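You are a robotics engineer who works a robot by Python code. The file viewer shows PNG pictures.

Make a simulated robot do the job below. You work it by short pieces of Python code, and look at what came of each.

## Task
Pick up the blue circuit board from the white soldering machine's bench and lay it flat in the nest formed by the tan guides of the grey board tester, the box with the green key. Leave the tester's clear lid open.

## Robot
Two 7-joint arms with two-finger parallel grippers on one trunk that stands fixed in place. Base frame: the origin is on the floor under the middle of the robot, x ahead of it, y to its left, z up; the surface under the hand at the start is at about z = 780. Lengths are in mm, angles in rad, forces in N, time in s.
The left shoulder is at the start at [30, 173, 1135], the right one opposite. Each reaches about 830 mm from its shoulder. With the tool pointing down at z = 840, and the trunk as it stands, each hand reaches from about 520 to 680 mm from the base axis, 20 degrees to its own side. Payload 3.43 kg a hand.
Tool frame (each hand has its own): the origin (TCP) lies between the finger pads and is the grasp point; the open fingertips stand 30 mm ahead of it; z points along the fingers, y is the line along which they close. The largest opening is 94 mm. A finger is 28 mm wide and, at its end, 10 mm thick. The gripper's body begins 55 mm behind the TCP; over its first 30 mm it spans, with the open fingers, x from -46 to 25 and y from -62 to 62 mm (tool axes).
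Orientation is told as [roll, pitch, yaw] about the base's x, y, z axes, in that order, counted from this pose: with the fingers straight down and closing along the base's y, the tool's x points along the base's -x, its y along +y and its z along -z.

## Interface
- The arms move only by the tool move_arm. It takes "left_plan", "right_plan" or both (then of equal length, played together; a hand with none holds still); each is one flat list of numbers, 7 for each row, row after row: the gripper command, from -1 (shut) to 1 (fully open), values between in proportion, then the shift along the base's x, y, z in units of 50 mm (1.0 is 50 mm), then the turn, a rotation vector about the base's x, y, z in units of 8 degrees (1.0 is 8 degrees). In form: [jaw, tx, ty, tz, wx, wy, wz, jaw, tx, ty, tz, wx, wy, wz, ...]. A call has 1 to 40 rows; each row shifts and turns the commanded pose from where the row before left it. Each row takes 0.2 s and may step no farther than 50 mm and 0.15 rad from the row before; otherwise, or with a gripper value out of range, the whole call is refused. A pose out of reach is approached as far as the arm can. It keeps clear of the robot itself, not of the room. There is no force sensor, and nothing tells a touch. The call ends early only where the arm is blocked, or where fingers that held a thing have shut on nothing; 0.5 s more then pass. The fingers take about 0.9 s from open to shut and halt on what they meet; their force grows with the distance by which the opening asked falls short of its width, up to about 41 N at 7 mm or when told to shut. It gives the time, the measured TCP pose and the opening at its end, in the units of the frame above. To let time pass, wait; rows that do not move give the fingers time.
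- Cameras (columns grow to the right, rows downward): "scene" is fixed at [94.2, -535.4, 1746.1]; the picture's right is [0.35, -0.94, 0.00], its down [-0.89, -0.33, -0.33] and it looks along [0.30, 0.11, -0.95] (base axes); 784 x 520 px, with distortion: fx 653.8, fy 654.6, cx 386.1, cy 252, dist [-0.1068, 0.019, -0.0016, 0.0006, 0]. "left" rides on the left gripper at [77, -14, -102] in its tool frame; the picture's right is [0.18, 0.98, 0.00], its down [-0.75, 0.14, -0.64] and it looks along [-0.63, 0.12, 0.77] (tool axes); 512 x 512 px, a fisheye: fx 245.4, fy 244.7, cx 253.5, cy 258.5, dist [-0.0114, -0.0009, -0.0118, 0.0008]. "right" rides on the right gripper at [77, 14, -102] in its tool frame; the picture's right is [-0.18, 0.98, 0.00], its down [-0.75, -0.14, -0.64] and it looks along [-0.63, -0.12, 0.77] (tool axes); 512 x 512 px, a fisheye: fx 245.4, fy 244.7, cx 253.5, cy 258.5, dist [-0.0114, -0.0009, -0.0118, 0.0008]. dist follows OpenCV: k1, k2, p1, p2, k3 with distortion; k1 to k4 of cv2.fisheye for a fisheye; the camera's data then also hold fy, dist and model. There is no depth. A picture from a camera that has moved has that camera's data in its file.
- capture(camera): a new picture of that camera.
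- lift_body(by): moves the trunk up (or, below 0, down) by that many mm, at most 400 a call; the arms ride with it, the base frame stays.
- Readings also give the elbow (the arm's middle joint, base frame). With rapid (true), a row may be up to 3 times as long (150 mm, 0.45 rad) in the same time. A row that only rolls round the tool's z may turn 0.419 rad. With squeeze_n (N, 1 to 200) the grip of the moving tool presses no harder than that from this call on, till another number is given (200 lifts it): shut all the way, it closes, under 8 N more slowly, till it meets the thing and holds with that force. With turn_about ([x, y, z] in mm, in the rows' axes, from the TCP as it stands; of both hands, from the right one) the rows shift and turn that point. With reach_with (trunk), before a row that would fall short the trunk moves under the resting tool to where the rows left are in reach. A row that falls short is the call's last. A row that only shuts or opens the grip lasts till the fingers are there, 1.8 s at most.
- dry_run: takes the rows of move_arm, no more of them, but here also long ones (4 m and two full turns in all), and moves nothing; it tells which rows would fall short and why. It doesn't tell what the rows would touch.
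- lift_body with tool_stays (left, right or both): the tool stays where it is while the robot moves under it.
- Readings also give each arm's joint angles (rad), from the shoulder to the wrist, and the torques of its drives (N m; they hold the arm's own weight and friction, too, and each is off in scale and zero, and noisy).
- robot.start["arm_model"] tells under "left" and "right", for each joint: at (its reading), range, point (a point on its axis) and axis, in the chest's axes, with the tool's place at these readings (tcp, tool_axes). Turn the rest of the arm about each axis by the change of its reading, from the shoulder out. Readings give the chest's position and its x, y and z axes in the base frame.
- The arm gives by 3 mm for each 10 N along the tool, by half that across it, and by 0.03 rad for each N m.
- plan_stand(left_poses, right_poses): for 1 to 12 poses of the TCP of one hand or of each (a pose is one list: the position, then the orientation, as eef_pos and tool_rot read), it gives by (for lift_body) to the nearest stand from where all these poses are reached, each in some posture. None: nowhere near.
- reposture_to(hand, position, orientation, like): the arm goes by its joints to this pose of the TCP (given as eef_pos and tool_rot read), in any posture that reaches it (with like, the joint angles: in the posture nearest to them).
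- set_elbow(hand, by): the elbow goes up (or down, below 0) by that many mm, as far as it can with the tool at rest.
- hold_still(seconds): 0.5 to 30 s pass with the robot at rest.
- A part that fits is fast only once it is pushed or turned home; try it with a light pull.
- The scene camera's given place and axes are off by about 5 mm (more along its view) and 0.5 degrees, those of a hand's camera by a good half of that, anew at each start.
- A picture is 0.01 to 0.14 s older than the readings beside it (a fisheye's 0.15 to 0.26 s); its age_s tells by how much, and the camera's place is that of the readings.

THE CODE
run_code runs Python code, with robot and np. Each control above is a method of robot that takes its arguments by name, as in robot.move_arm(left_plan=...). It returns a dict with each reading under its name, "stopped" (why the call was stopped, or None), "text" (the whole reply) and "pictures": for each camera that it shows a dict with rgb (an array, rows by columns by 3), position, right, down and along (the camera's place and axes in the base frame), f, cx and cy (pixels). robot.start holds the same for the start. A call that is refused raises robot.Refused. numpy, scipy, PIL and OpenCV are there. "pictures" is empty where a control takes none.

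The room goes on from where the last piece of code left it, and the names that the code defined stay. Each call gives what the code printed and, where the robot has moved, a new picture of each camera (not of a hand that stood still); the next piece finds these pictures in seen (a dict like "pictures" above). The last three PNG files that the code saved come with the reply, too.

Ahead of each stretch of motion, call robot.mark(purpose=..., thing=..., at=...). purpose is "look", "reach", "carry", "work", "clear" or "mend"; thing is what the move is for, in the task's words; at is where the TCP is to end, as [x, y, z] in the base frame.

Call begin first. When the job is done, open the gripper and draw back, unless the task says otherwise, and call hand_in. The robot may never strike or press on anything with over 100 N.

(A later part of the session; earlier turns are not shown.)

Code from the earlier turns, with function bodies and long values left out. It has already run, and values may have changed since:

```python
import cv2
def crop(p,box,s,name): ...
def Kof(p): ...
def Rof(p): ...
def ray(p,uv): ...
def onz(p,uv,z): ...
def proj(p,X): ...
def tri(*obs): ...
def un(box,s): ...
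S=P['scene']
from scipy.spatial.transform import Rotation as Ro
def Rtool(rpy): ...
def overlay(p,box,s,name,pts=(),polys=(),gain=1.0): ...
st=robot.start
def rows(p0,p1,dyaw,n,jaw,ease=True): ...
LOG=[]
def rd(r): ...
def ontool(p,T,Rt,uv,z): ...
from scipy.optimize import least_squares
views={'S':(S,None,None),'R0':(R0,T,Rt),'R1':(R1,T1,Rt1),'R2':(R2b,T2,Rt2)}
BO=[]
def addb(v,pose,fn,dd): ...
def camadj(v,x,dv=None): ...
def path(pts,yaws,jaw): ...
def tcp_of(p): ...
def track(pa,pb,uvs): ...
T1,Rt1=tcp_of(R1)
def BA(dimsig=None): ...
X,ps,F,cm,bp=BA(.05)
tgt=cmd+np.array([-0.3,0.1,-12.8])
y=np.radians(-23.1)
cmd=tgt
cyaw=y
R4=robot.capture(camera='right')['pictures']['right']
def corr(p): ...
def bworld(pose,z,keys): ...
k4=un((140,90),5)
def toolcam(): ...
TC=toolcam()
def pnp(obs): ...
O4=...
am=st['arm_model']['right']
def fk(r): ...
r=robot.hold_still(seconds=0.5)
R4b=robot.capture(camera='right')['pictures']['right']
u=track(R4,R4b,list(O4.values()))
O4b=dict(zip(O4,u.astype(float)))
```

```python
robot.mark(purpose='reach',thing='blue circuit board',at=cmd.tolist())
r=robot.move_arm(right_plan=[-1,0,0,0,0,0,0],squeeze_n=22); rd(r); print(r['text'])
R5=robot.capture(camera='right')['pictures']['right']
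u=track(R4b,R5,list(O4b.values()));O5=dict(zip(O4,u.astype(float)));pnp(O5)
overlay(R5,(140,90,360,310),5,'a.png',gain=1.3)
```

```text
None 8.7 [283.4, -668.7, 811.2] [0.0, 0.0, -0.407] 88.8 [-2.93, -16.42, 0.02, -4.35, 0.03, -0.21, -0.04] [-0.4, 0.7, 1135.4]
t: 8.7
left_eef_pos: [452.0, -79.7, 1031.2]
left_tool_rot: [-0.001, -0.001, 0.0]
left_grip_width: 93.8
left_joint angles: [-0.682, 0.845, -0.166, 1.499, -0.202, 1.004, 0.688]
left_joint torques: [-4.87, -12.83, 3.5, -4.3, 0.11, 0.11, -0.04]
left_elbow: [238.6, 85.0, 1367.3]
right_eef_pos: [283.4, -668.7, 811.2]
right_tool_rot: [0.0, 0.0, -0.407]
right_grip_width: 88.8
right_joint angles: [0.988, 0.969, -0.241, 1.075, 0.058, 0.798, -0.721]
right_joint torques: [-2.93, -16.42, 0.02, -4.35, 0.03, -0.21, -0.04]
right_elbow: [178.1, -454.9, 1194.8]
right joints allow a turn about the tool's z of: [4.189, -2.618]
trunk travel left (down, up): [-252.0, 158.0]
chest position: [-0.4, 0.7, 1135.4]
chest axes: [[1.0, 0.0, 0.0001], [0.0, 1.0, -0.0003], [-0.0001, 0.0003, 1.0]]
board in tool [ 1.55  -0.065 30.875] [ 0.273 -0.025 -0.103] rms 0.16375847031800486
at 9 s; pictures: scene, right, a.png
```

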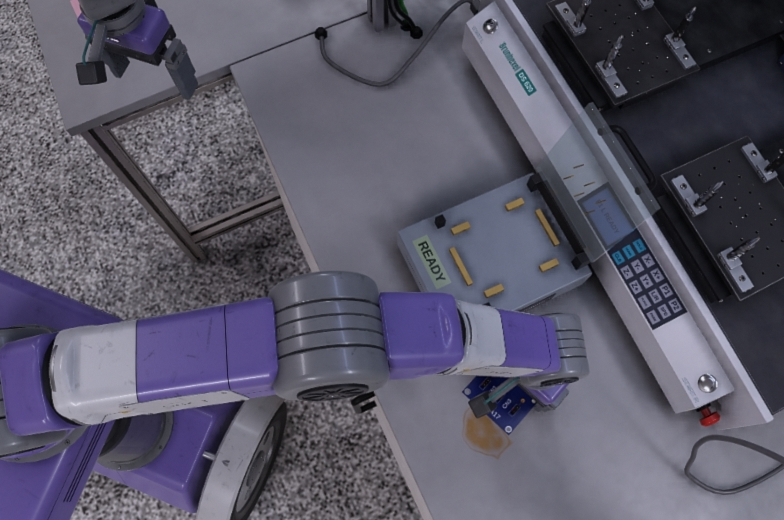

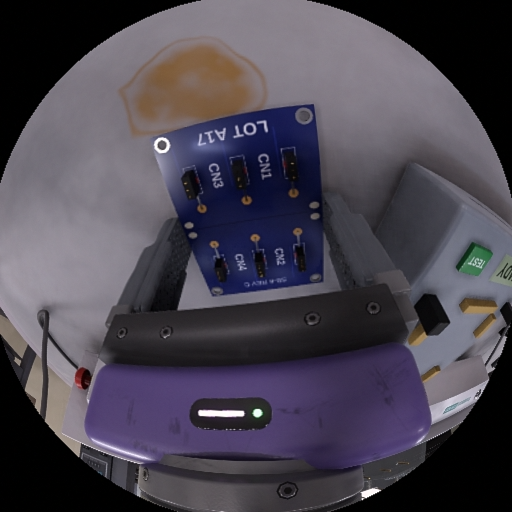

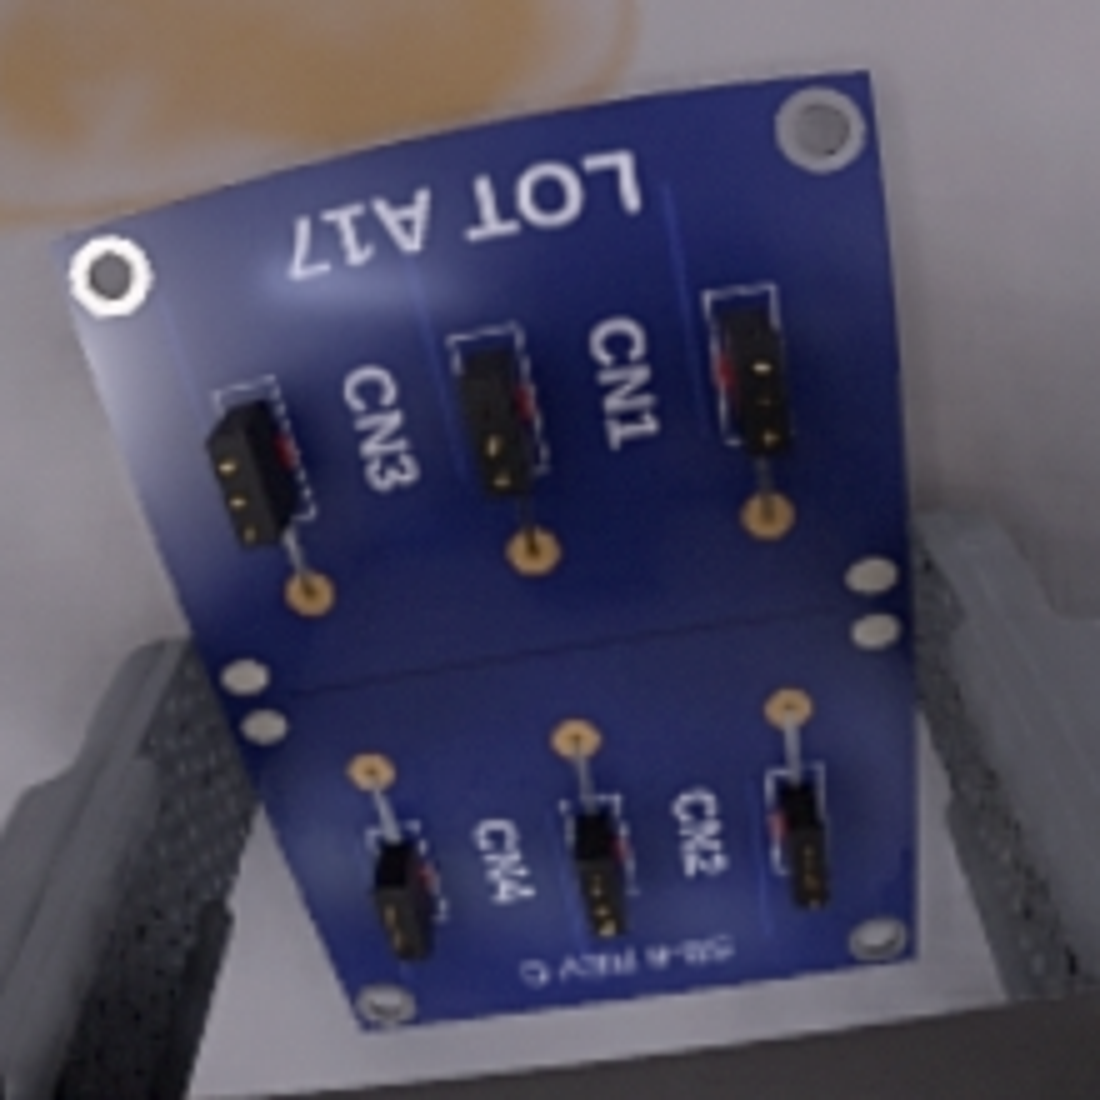

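```python
Sc=cm['S']
def rect(p,ctr,yaw,z,half=(130,100),s=4):
    cs,sn=np.cos(yaw),np.sin(yaw)
    uu,vv=np.meshgrid(np.arange(-half[0],half[0],1/s),-np.arange(-half[1],half[1],1/s))
    W=np.c_[ctr[0]+cs*uu.ravel()-sn*vv.ravel(),ctr[1]+sn*uu.ravel()+cs*vv.ravel(),np.full(uu.size,z)]
    m=proj(p,W).astype(np.float32).reshape(*uu.shape,2)
    return cv2.remap(p['rgb'],m[...,0],m[...,1],cv2.INTER_CUBIC)
im=S['rgb'].astype(float);msk=((im[...,0]-im[...,2])>25).astype(np.uint8);msk[:190]=0;msk[305:]=0;msk[:,:440]=0;msk[:,565:]=0
n,lab,stt,cen=cv2.connectedComponentsWithStats(msk)
G=np.array([onz(Sc,cen[i],843) for i in range(1,n) if stt[i,4]>30]);print(G,G.mean(0))
ctr=G.mean(0);yawN=np.radians(-44.4)
print((G-ctr)@Ro.from_euler('z',yawN).as_matrix())
def guides(ctr,yaw,z0,z1):
    Rz=Ro.from_euler('z',yaw).as_matrix();out=[]
    for (u,v,a_,b_) in [(71,0,3,30),(-71,0,3,30)]+[(su*45,sv*51,13,3) for su in(-1,1) for sv in(-1,1)]:
        for z in (z0,z1):
            out.append([np.r_[ctr[:2],z]+Rz@[u+i*a_,v+j*b_,0] for i,j in[(-1,-1),(1,-1),(1,1),(-1,1)]])
    return out
overlay(cm['R1'],(400,190,512,350),6,'a.png',polys=guides(ctr,yawN,838,845))
overlay(Sc,(430,180,590,320),7,'b.png',polys=guides(ctr,yawN,838,845))
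Sn=dict(Sc);Sn['rgb']=seen['scene']['rgb']
overlay(Sn,(390,90,680,330),4,'c.png',polys=guides(ctr,yawN,845,845))
```

```text
[[ 517.17  -583.     843.   ]
 [ 498.571 -638.442  843.   ]
 [ 453.278 -519.63   843.   ]
 [ 397.648 -538.27   843.   ]
 [ 443.887 -656.42   843.   ]
 [ 379.937 -593.156  843.   ]] [ 448.415 -588.153  843.   ]
[[ 45.518  51.787   0.   ]
 [ 71.021  -0.838   0.   ]
 [-44.469  52.36    0.   ]
 [-71.173   0.121   0.   ]
 [ 44.529 -51.944   0.   ]
 [-45.425 -51.486  -0.   ]]
at 9 s; pictures: a.png, b.png, c.png
```

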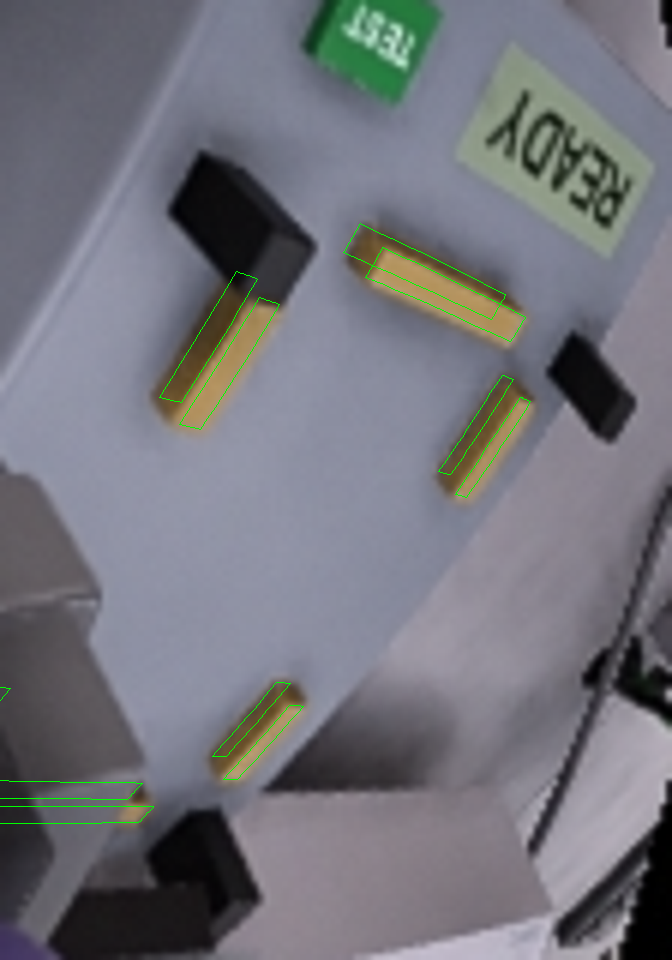

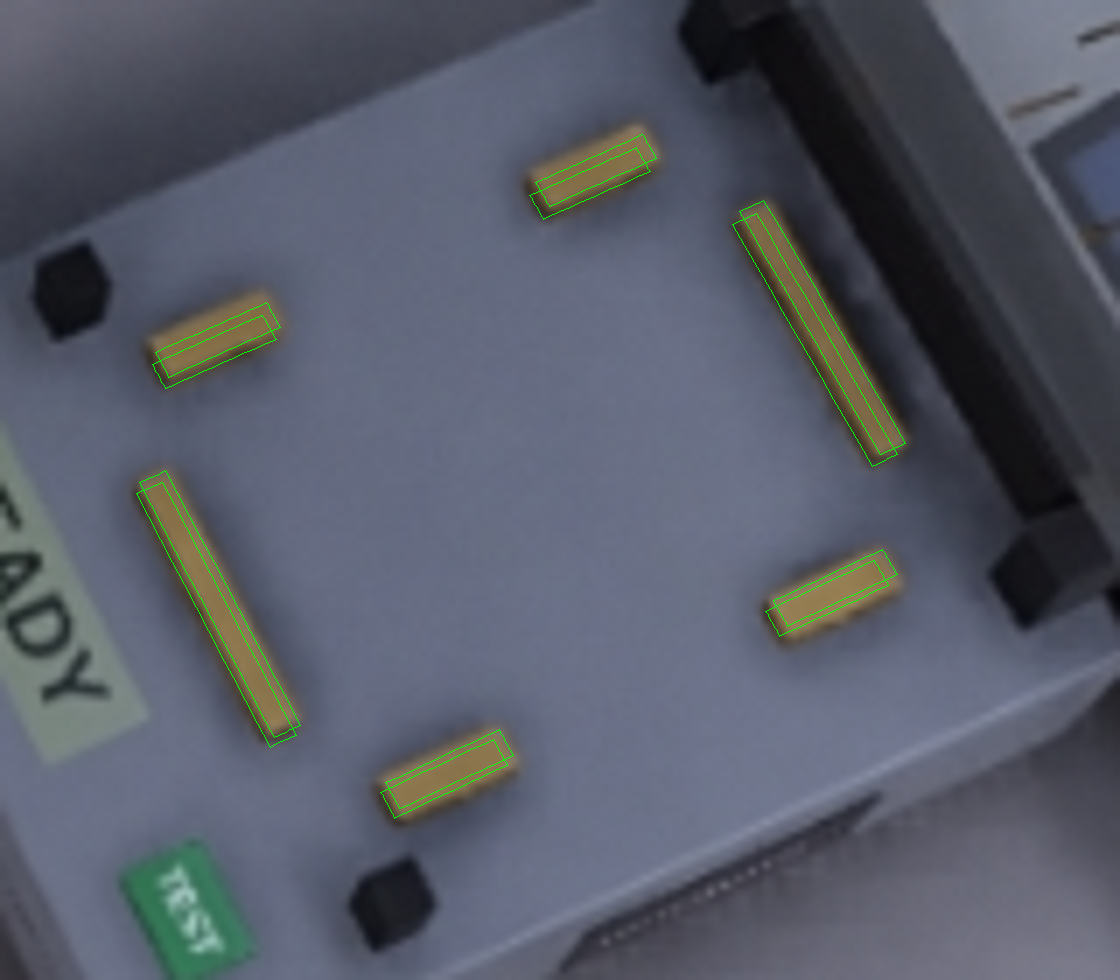

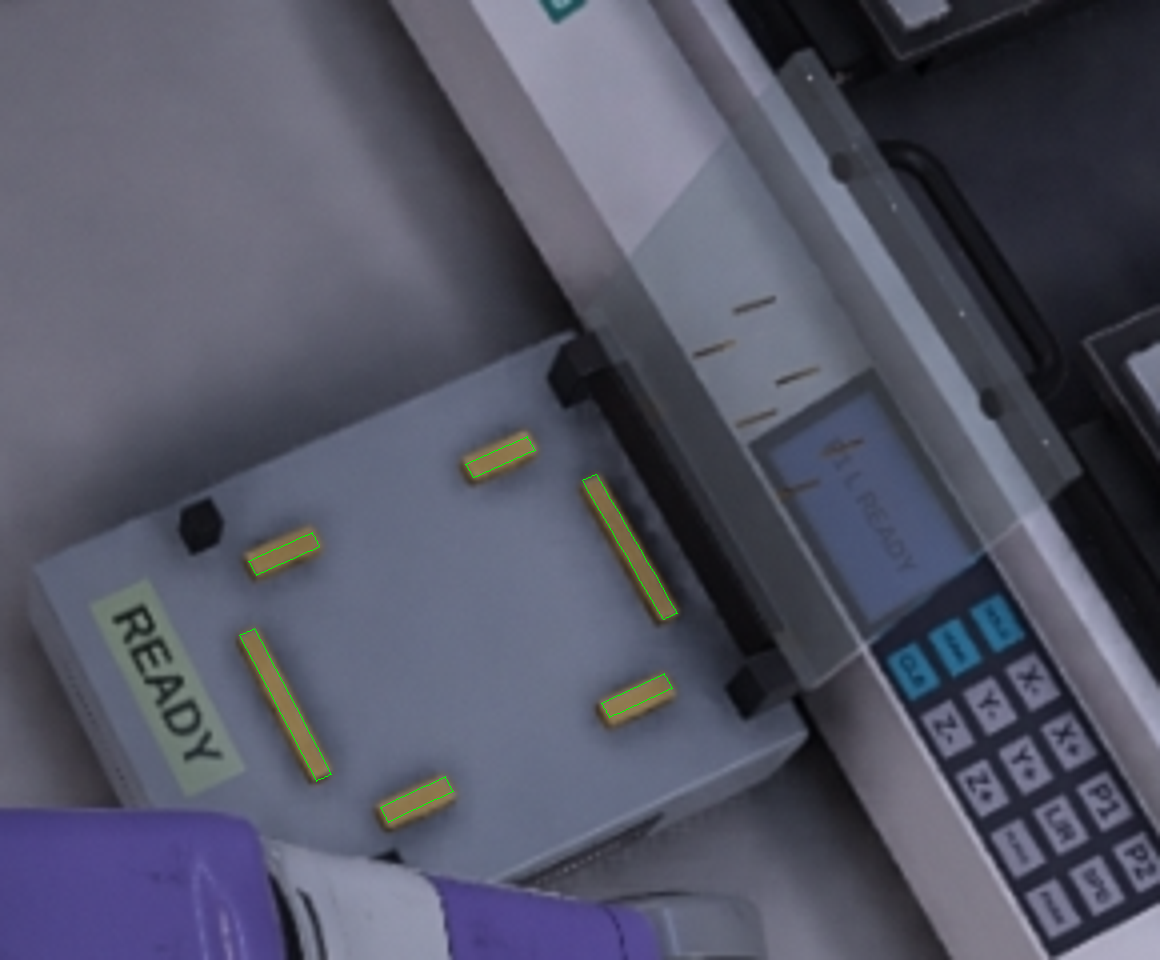

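```python
ss=lambda t,a,b:(lambda s:s*s*(3-2*s))(np.clip((t-a)/(b-a),0,1))
t=np.arange(0,4.41,.2)
tgt=np.array([449.0,-589.3,888.]);y=np.radians(-44.8)
sxy=ss(t,1.2,3.4)
pts=cmd+np.outer(sxy,tgt-cmd);pts[:,2]=cmd[2]+(918-cmd[2])*ss(t,0,1.8)+(tgt[2]-918)*ss(t,2.9,4.0)
robot.mark(purpose='carry',thing='blue circuit board',at=tgt.tolist())
r=robot.move_arm(right_plan=path(pts,cyaw+(y-cyaw)*sxy,-1)); cmd=tgt;cyaw=y; rd(r)
R6=robot.capture(camera='right')['pictures']['right'];print(tcp_of(R6)[0])
u=track(R5,R6,list(O5.values()));O6=dict(zip(O4,u.astype(float)));pnp(O6)
def guides(ctr,yaw,z0,z1):
    Rz=Ro.from_euler('z',yaw).as_matrix();out=[]
    for (u,v,a_,b_) in [(71,0,3,30),(-71,0,3,30)]+[(su*45,sv*52,13,4) for su in(-1,1) for sv in(-1,1)]:
        for z in (z0,z1):
            out.append([np.r_[ctr[:2],z]+Rz@[u+i*a_,v+j*b_,0] for i,j in[(-1,-1),(1,-1),(1,1),(-1,1)]])
    return out
yawN=y
overlay(corr(R6),(120,70,380,320),4,'a.png',polys=guides(ctr,yawN,845,845))
overlay(R6,(120,70,380,320),4,'b.png',gain=1.2)
```

```text
None 13.2 [449.0, -589.5, 888.0] [0.002, 0.001, -0.784] 88.7 [-5.03, -19.2, -0.14, -6.03, 0.02, 0.03, -0.05] [-0.3, 0.3, 1135.4]
[ 448.463 -589.753  887.129]
board in tool [ 2.005 -0.021 30.014] [ 1.759 -2.658  0.118] rms 17.491725761229436
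at 13 s; pictures: scene, right, a.png, b.png
```

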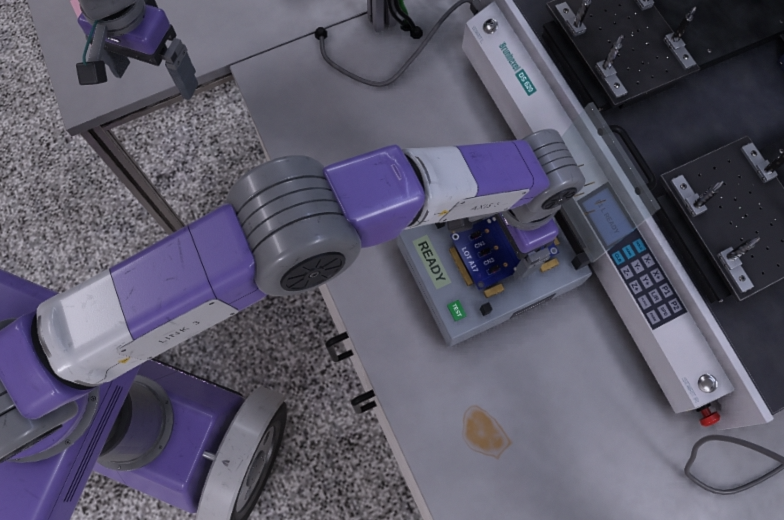

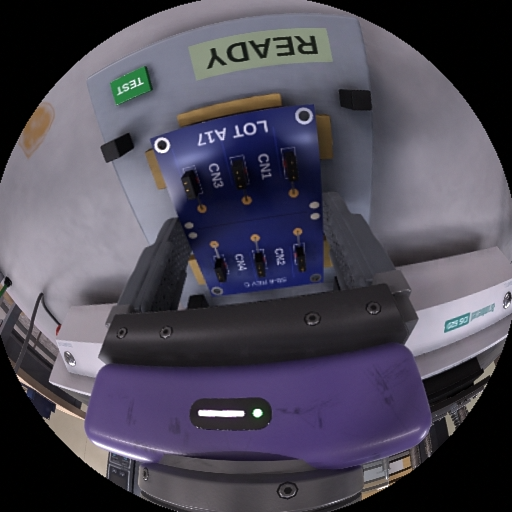

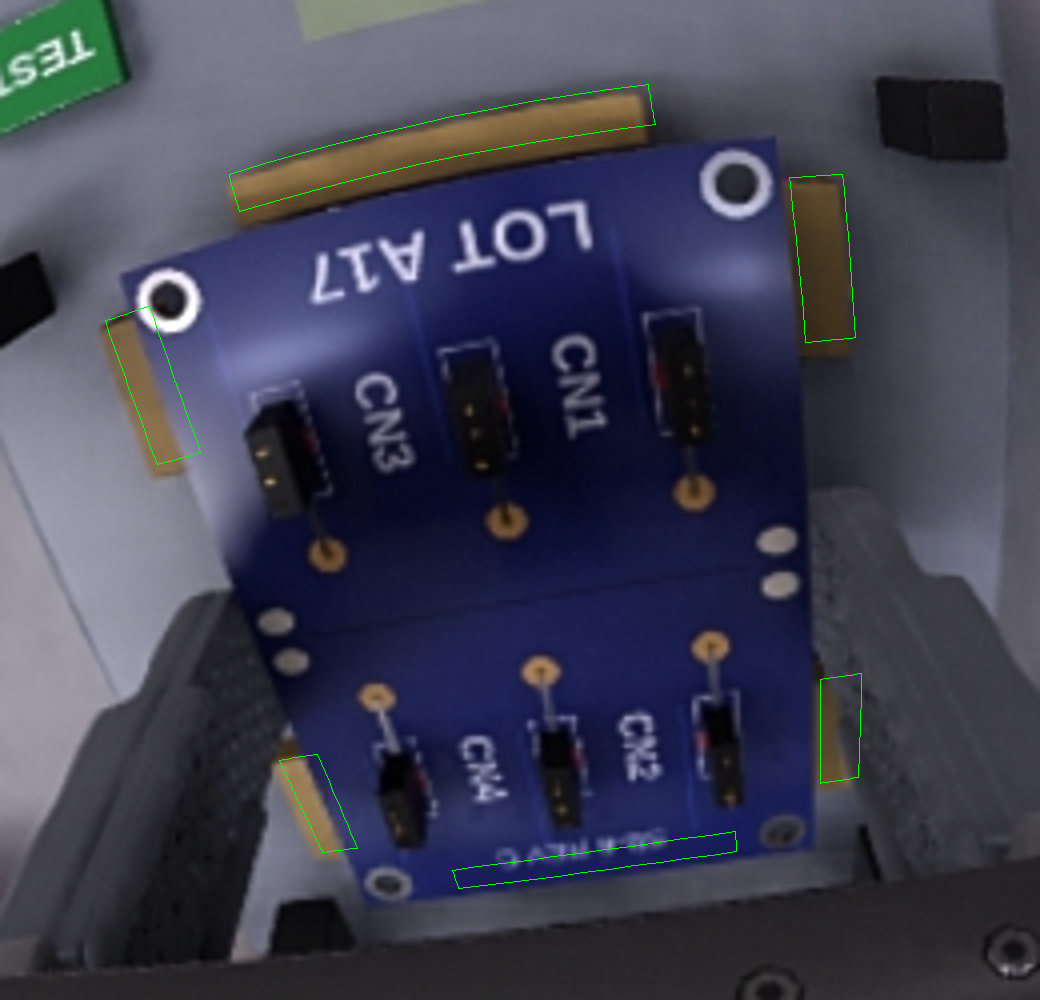

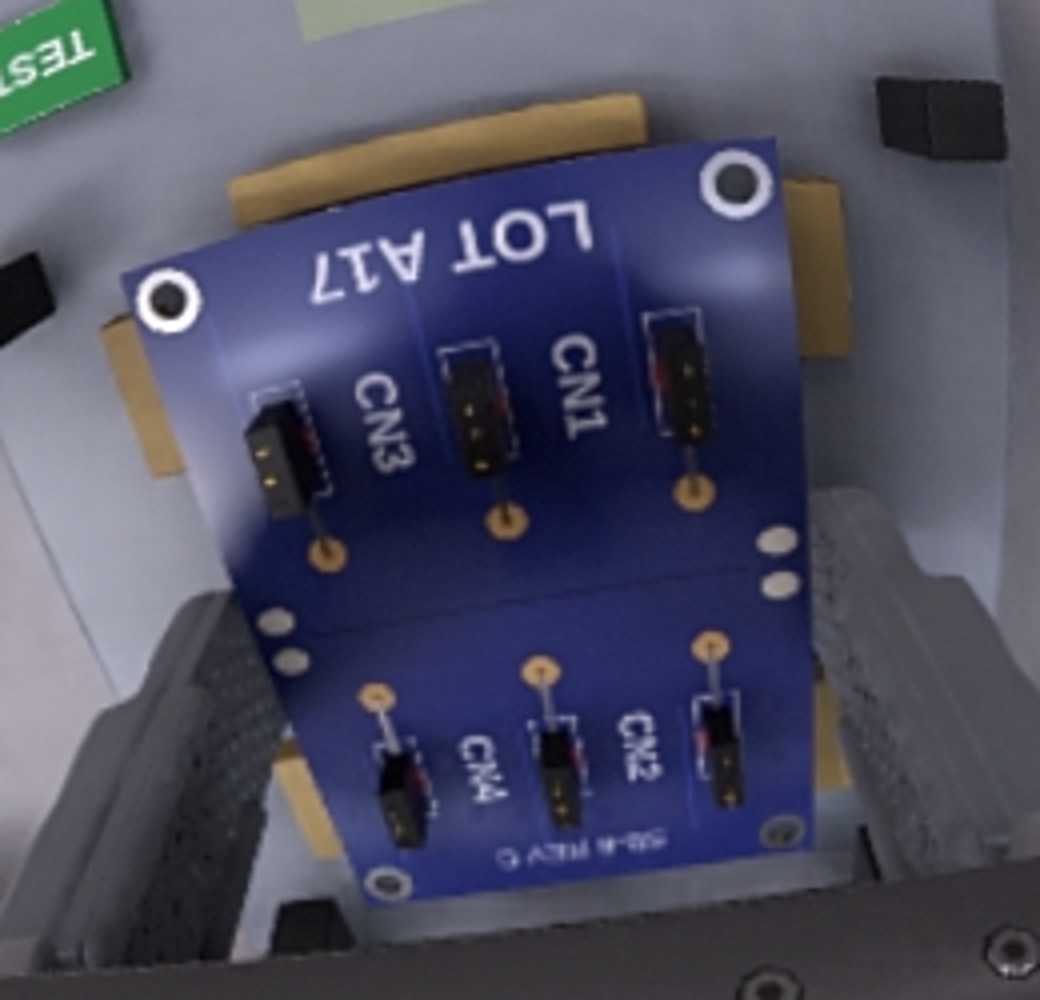

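```python
k6=un((120,70),4)
O6={k:k6(*v) for k,v in dict(cnl=(776,137),cnr=(120,273),cfr=(367,907),cfl=(812,848),hnl=(736,183),hnr=(169,300),hfr=(388,884),hfl=(782,831),gnl=(694,492),gnm=(507,521),gnr=(327,554),gfl=(710,646),gfm=(540,671),gfr=(377,697),wnl=(777,540),wfl=(780,584),wnr=(276,621),wfr=(291,661)).items()}
xb=pnp(O6)
# guide top corners: (u,v) in nest frame; a = half length of the side guides
def gp(a_): return np.array([(-74,30),(-74,-30),(-45-a_,56),(-45+a_,56),(-45-a_,-56),(-45+a_,-56),(45-a_,-56),(45+a_,-56),(45+a_,56)])
U=np.array([k6(*q) for q in [(641,94),(228,183),(837,183),(851,355),(101,329),(154,477),(274,761),(317,859),(851,785)]])
def rs(x):
    g=gp(x[4]);Pn=np.c_[-g[:,0],g[:,1],np.zeros(len(g))]
    return (proj(TC,Ro.from_rotvec([np.radians(.25),np.radians(-.1),x[3]]).apply(Pn)+x[:3])-U).ravel()
s=least_squares(rs,[0,0,43,0,13]);print(s.x,np.degrees(s.x[3]),s.fun.std())
```

```text
board in tool [ 1.547 -0.119 30.939] [ 0.314 -0.074 -0.009] rms 0.13975237337795823
[-0.421 -0.471 42.185  0.002 13.581] 0.10624743018317928 0.41663613358447776
at 13 s; pictures: none, as the robot has not moved
```

```python
Rt6=Rtool(r['right_tool_rot'])
tgt=cmd+Rt6@np.array([-1.8,-0.3,0]);tgt[2]=869.3
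t=np.arange(0,1.61,.2)
pts=cmd+np.outer(ss(t,0,.5),tgt-cmd);pts[:,2]=cmd[2]+(tgt[2]-cmd[2])*ss(t,0,1.4)
robot.mark(purpose='carry',thing='blue circuit board',at=tgt.tolist())
r=robot.move_arm(right_plan=path(pts,np.full(len(t),cyaw),-1)); cmd=tgt; rd(r);print(cmd)
R7=robot.capture(camera='right')['pictures']['right'];print(tcp_of(R7)[0])
u=track(R6,R7,list(O6.values()));O7={k:v for k,v in zip(O6,u.astype(float)) if k[0]!='c'};pnp(O7)
overlay(R7,(120,70,380,320),4,'b.png',gain=1.2)
```

```text
None 14.9 [449.8, -589.9, 870.3] [0.004, 0.001, -0.781] 88.7 [-4.97, -18.51, -0.07, -6.04, 0.05, 0.07, -0.03] [-0.3, 0.4, 1135.4]
[ 450.063 -590.783  869.3  ]
[ 450.132 -590.417  871.517]
board in tool [ 1.517 -0.106 30.854] [ 0.292 -0.831 -0.132] rms 6.620468999450549
at 15 s; pictures: scene, right, b.png
```

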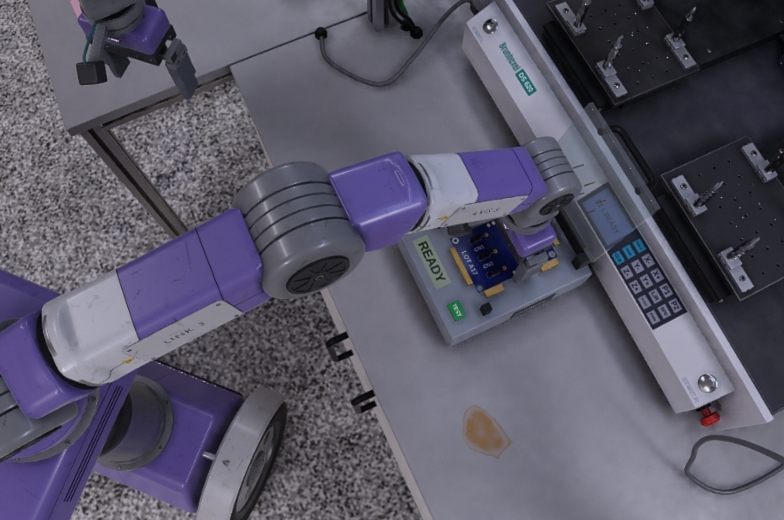

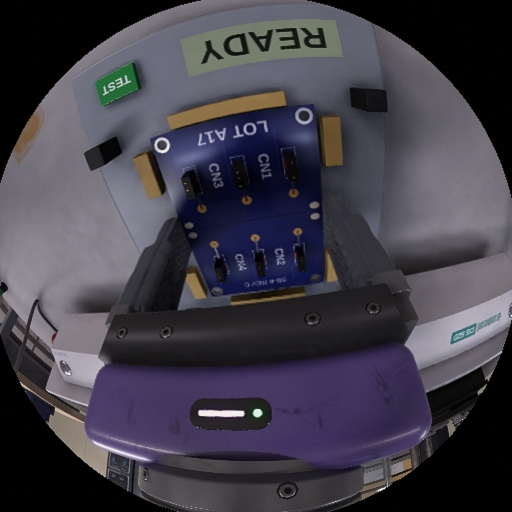

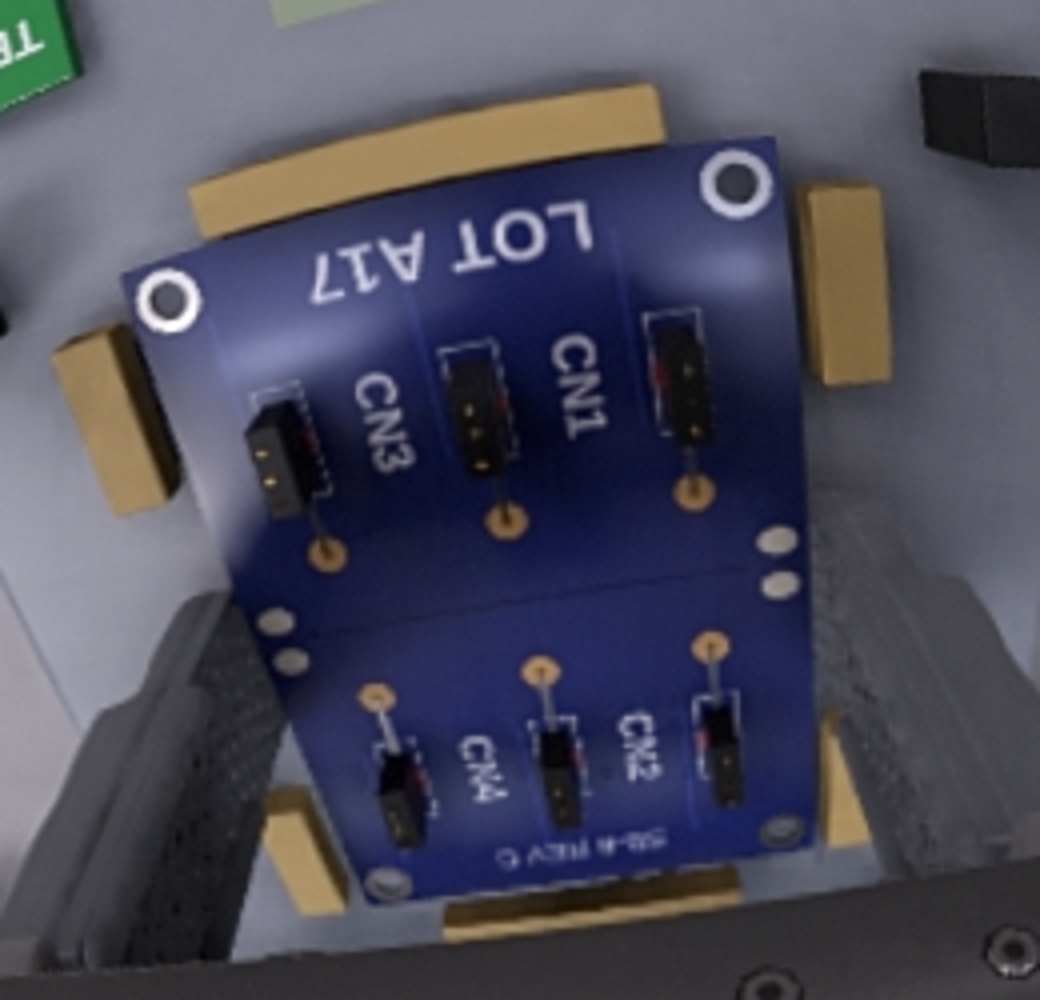

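```python
U=np.array([k6(*q) for q in [(656,84),(188,189),(880,186),(891,379),(54,353),(117,516),(265,815),(303,915),(870,843)]])
s=least_squares(rs,[0,0,25,0,13]);print(s.x,np.degrees(s.x[3]),s.fun.std())
# inner bottom corners of the guides
x=s.x
for (uu,vv),q in [((-45+x[4],-48),(180,482)),((45+x[4],-48),(348,897)),((68,30),(737,868)),((68,-30),(443,905))]:
    ff=lambda z:(proj(TC,Ro.from_rotvec([np.radians(.25),np.radians(-.1),x[3]]).apply([-uu,vv,z[0]])+x[:3])[0]-k6(*q))
    z=least_squares(ff,[7]);print(z.x,z.fun)
# label size at trial depths
overlay(R7,(170,10,340,90),7,'a.png')
print(np.linalg.norm(F['rdA']-F['rdD']),np.linalg.norm(F['rdB']-F['rdC']))
```

```text
[ 1.099  0.191 24.761 -0.    13.599] -0.014882244893390736 0.8045555065457994
[7.332] [-0.176 -0.13 ]
[4.065] [-0.497 -0.088]
[7.208] [ 0.413 -0.086]
[7.406] [0.531 0.043]
79.45749558694942 79.26488272410376
at 15 s; pictures: a.png
```

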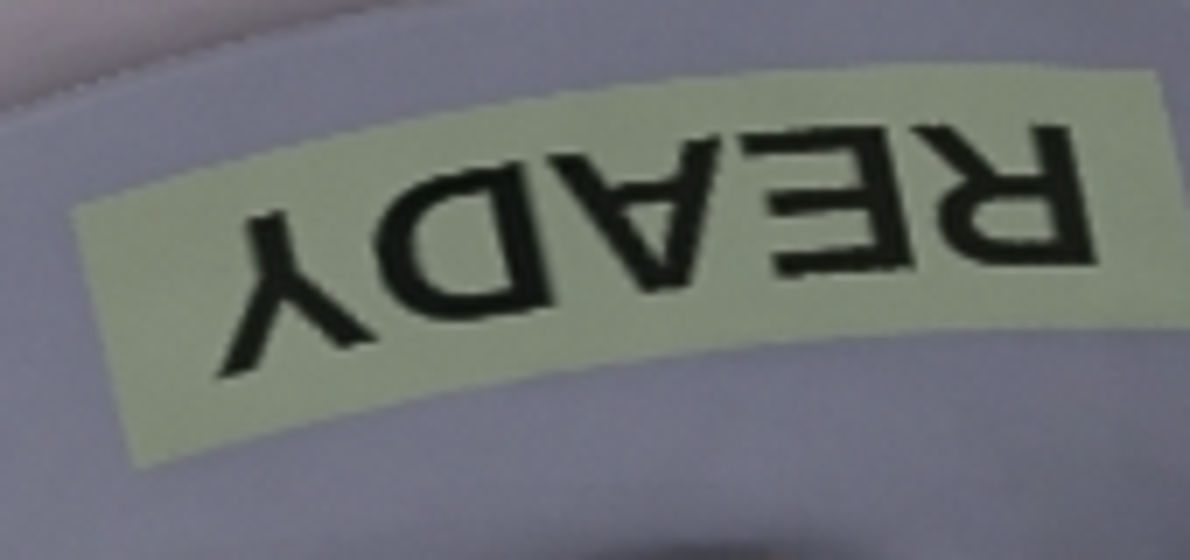

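```python
tgt=cmd+np.array([-85.,45,130])
robot.mark(purpose='clear',thing='blue circuit board',at=tgt.tolist())
r=robot.move_arm(right_plan=[1,0,0,0,0,0,0]); rd(r)
if r['right_grip_width']>92.5:
    t=np.arange(0,2.01,.2)
    pts=cmd+np.outer(ss(t,.9,2.0),tgt-cmd);pts[:,2]=cmd[2]+(tgt[2]-cmd[2])*ss(t,0,2.0)
    r=robot.move_arm(right_plan=path(pts,np.full(len(t),cyaw),1)); cmd=tgt; rd(r)
S8=robot.capture(camera='scene')['pictures']['scene'];R8=robot.capture(camera='right')['pictures']['right']
overlay(S8,(390,90,680,350),4,'a.png')
overlay(R8,(140,150,380,330),4,'b.png',gain=1.2)
```

```text
None 15.5 [449.9, -589.9, 870.1] [0.004, 0.001, -0.781] 93.9 [-5.0, -18.95, -0.12, -5.72, 0.03, 0.04, -0.05] [-0.3, 0.4, 1135.4]
None 17.9 [364.9, -547.2, 1000.7] [0.004, -0.001, -0.783] 93.9 [-4.03, -14.18, 0.19, -5.75, -0.02, 0.08, -0.06] [-0.3, 0.4, 1135.4]
at 18 s; pictures: scene, right, a.png, b.png
```

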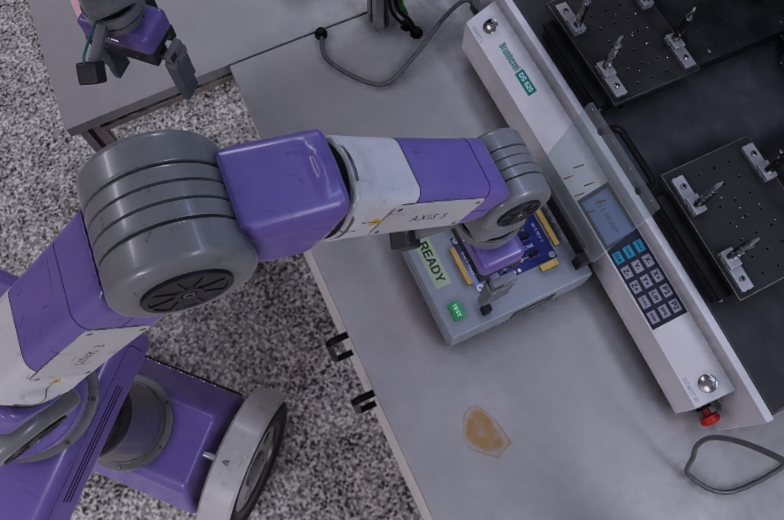

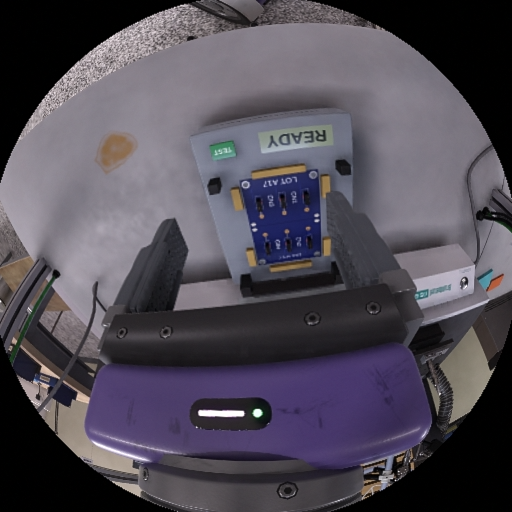

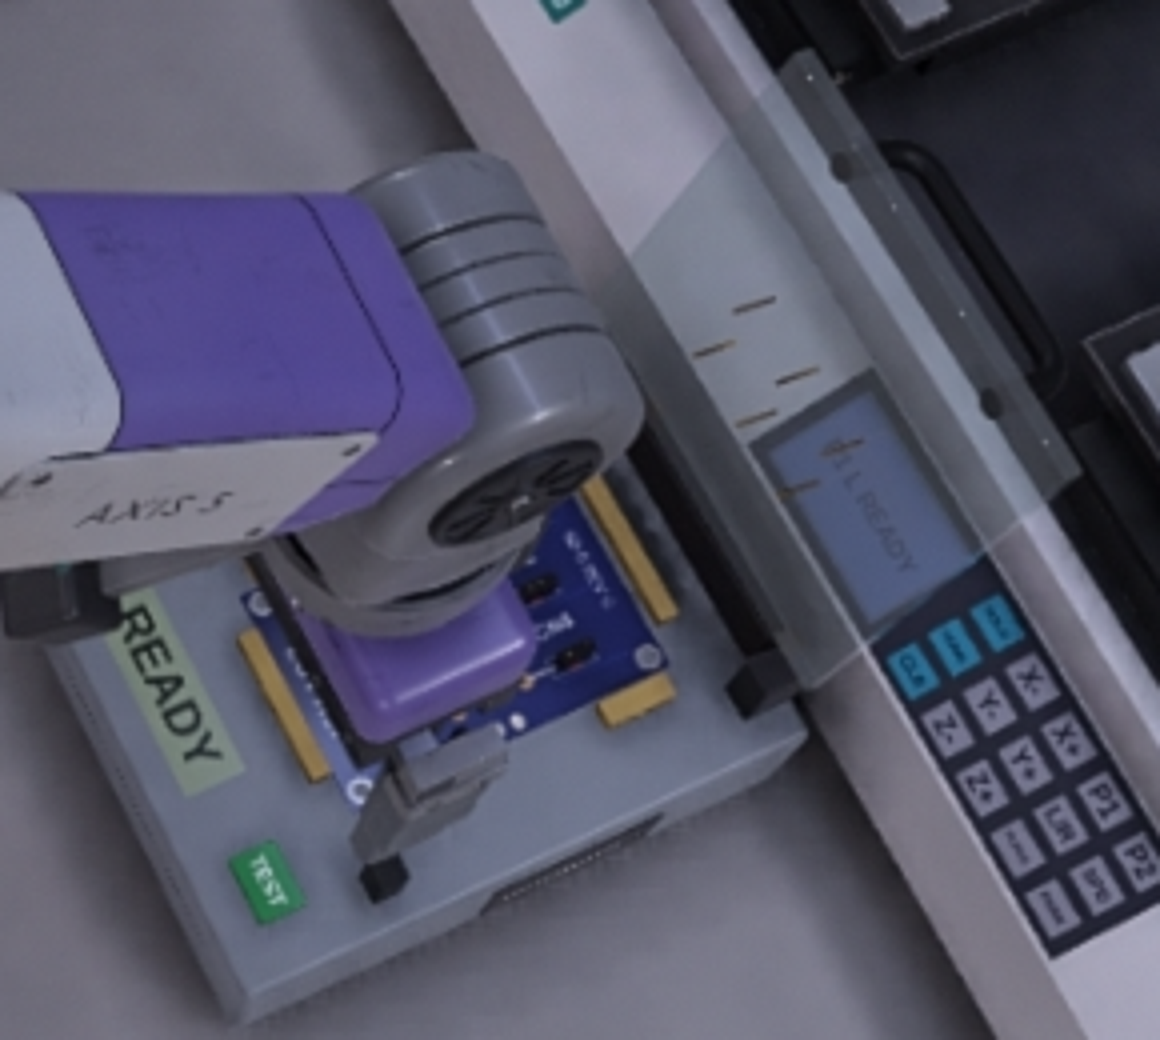

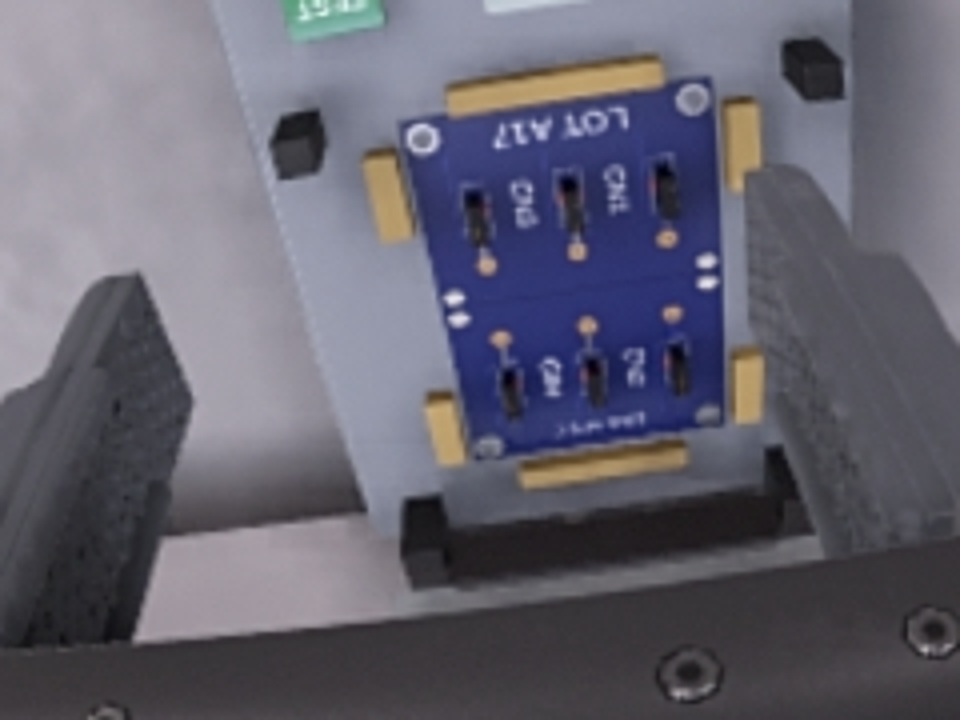

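Request:
hand_in()

```text
Handed in.
```

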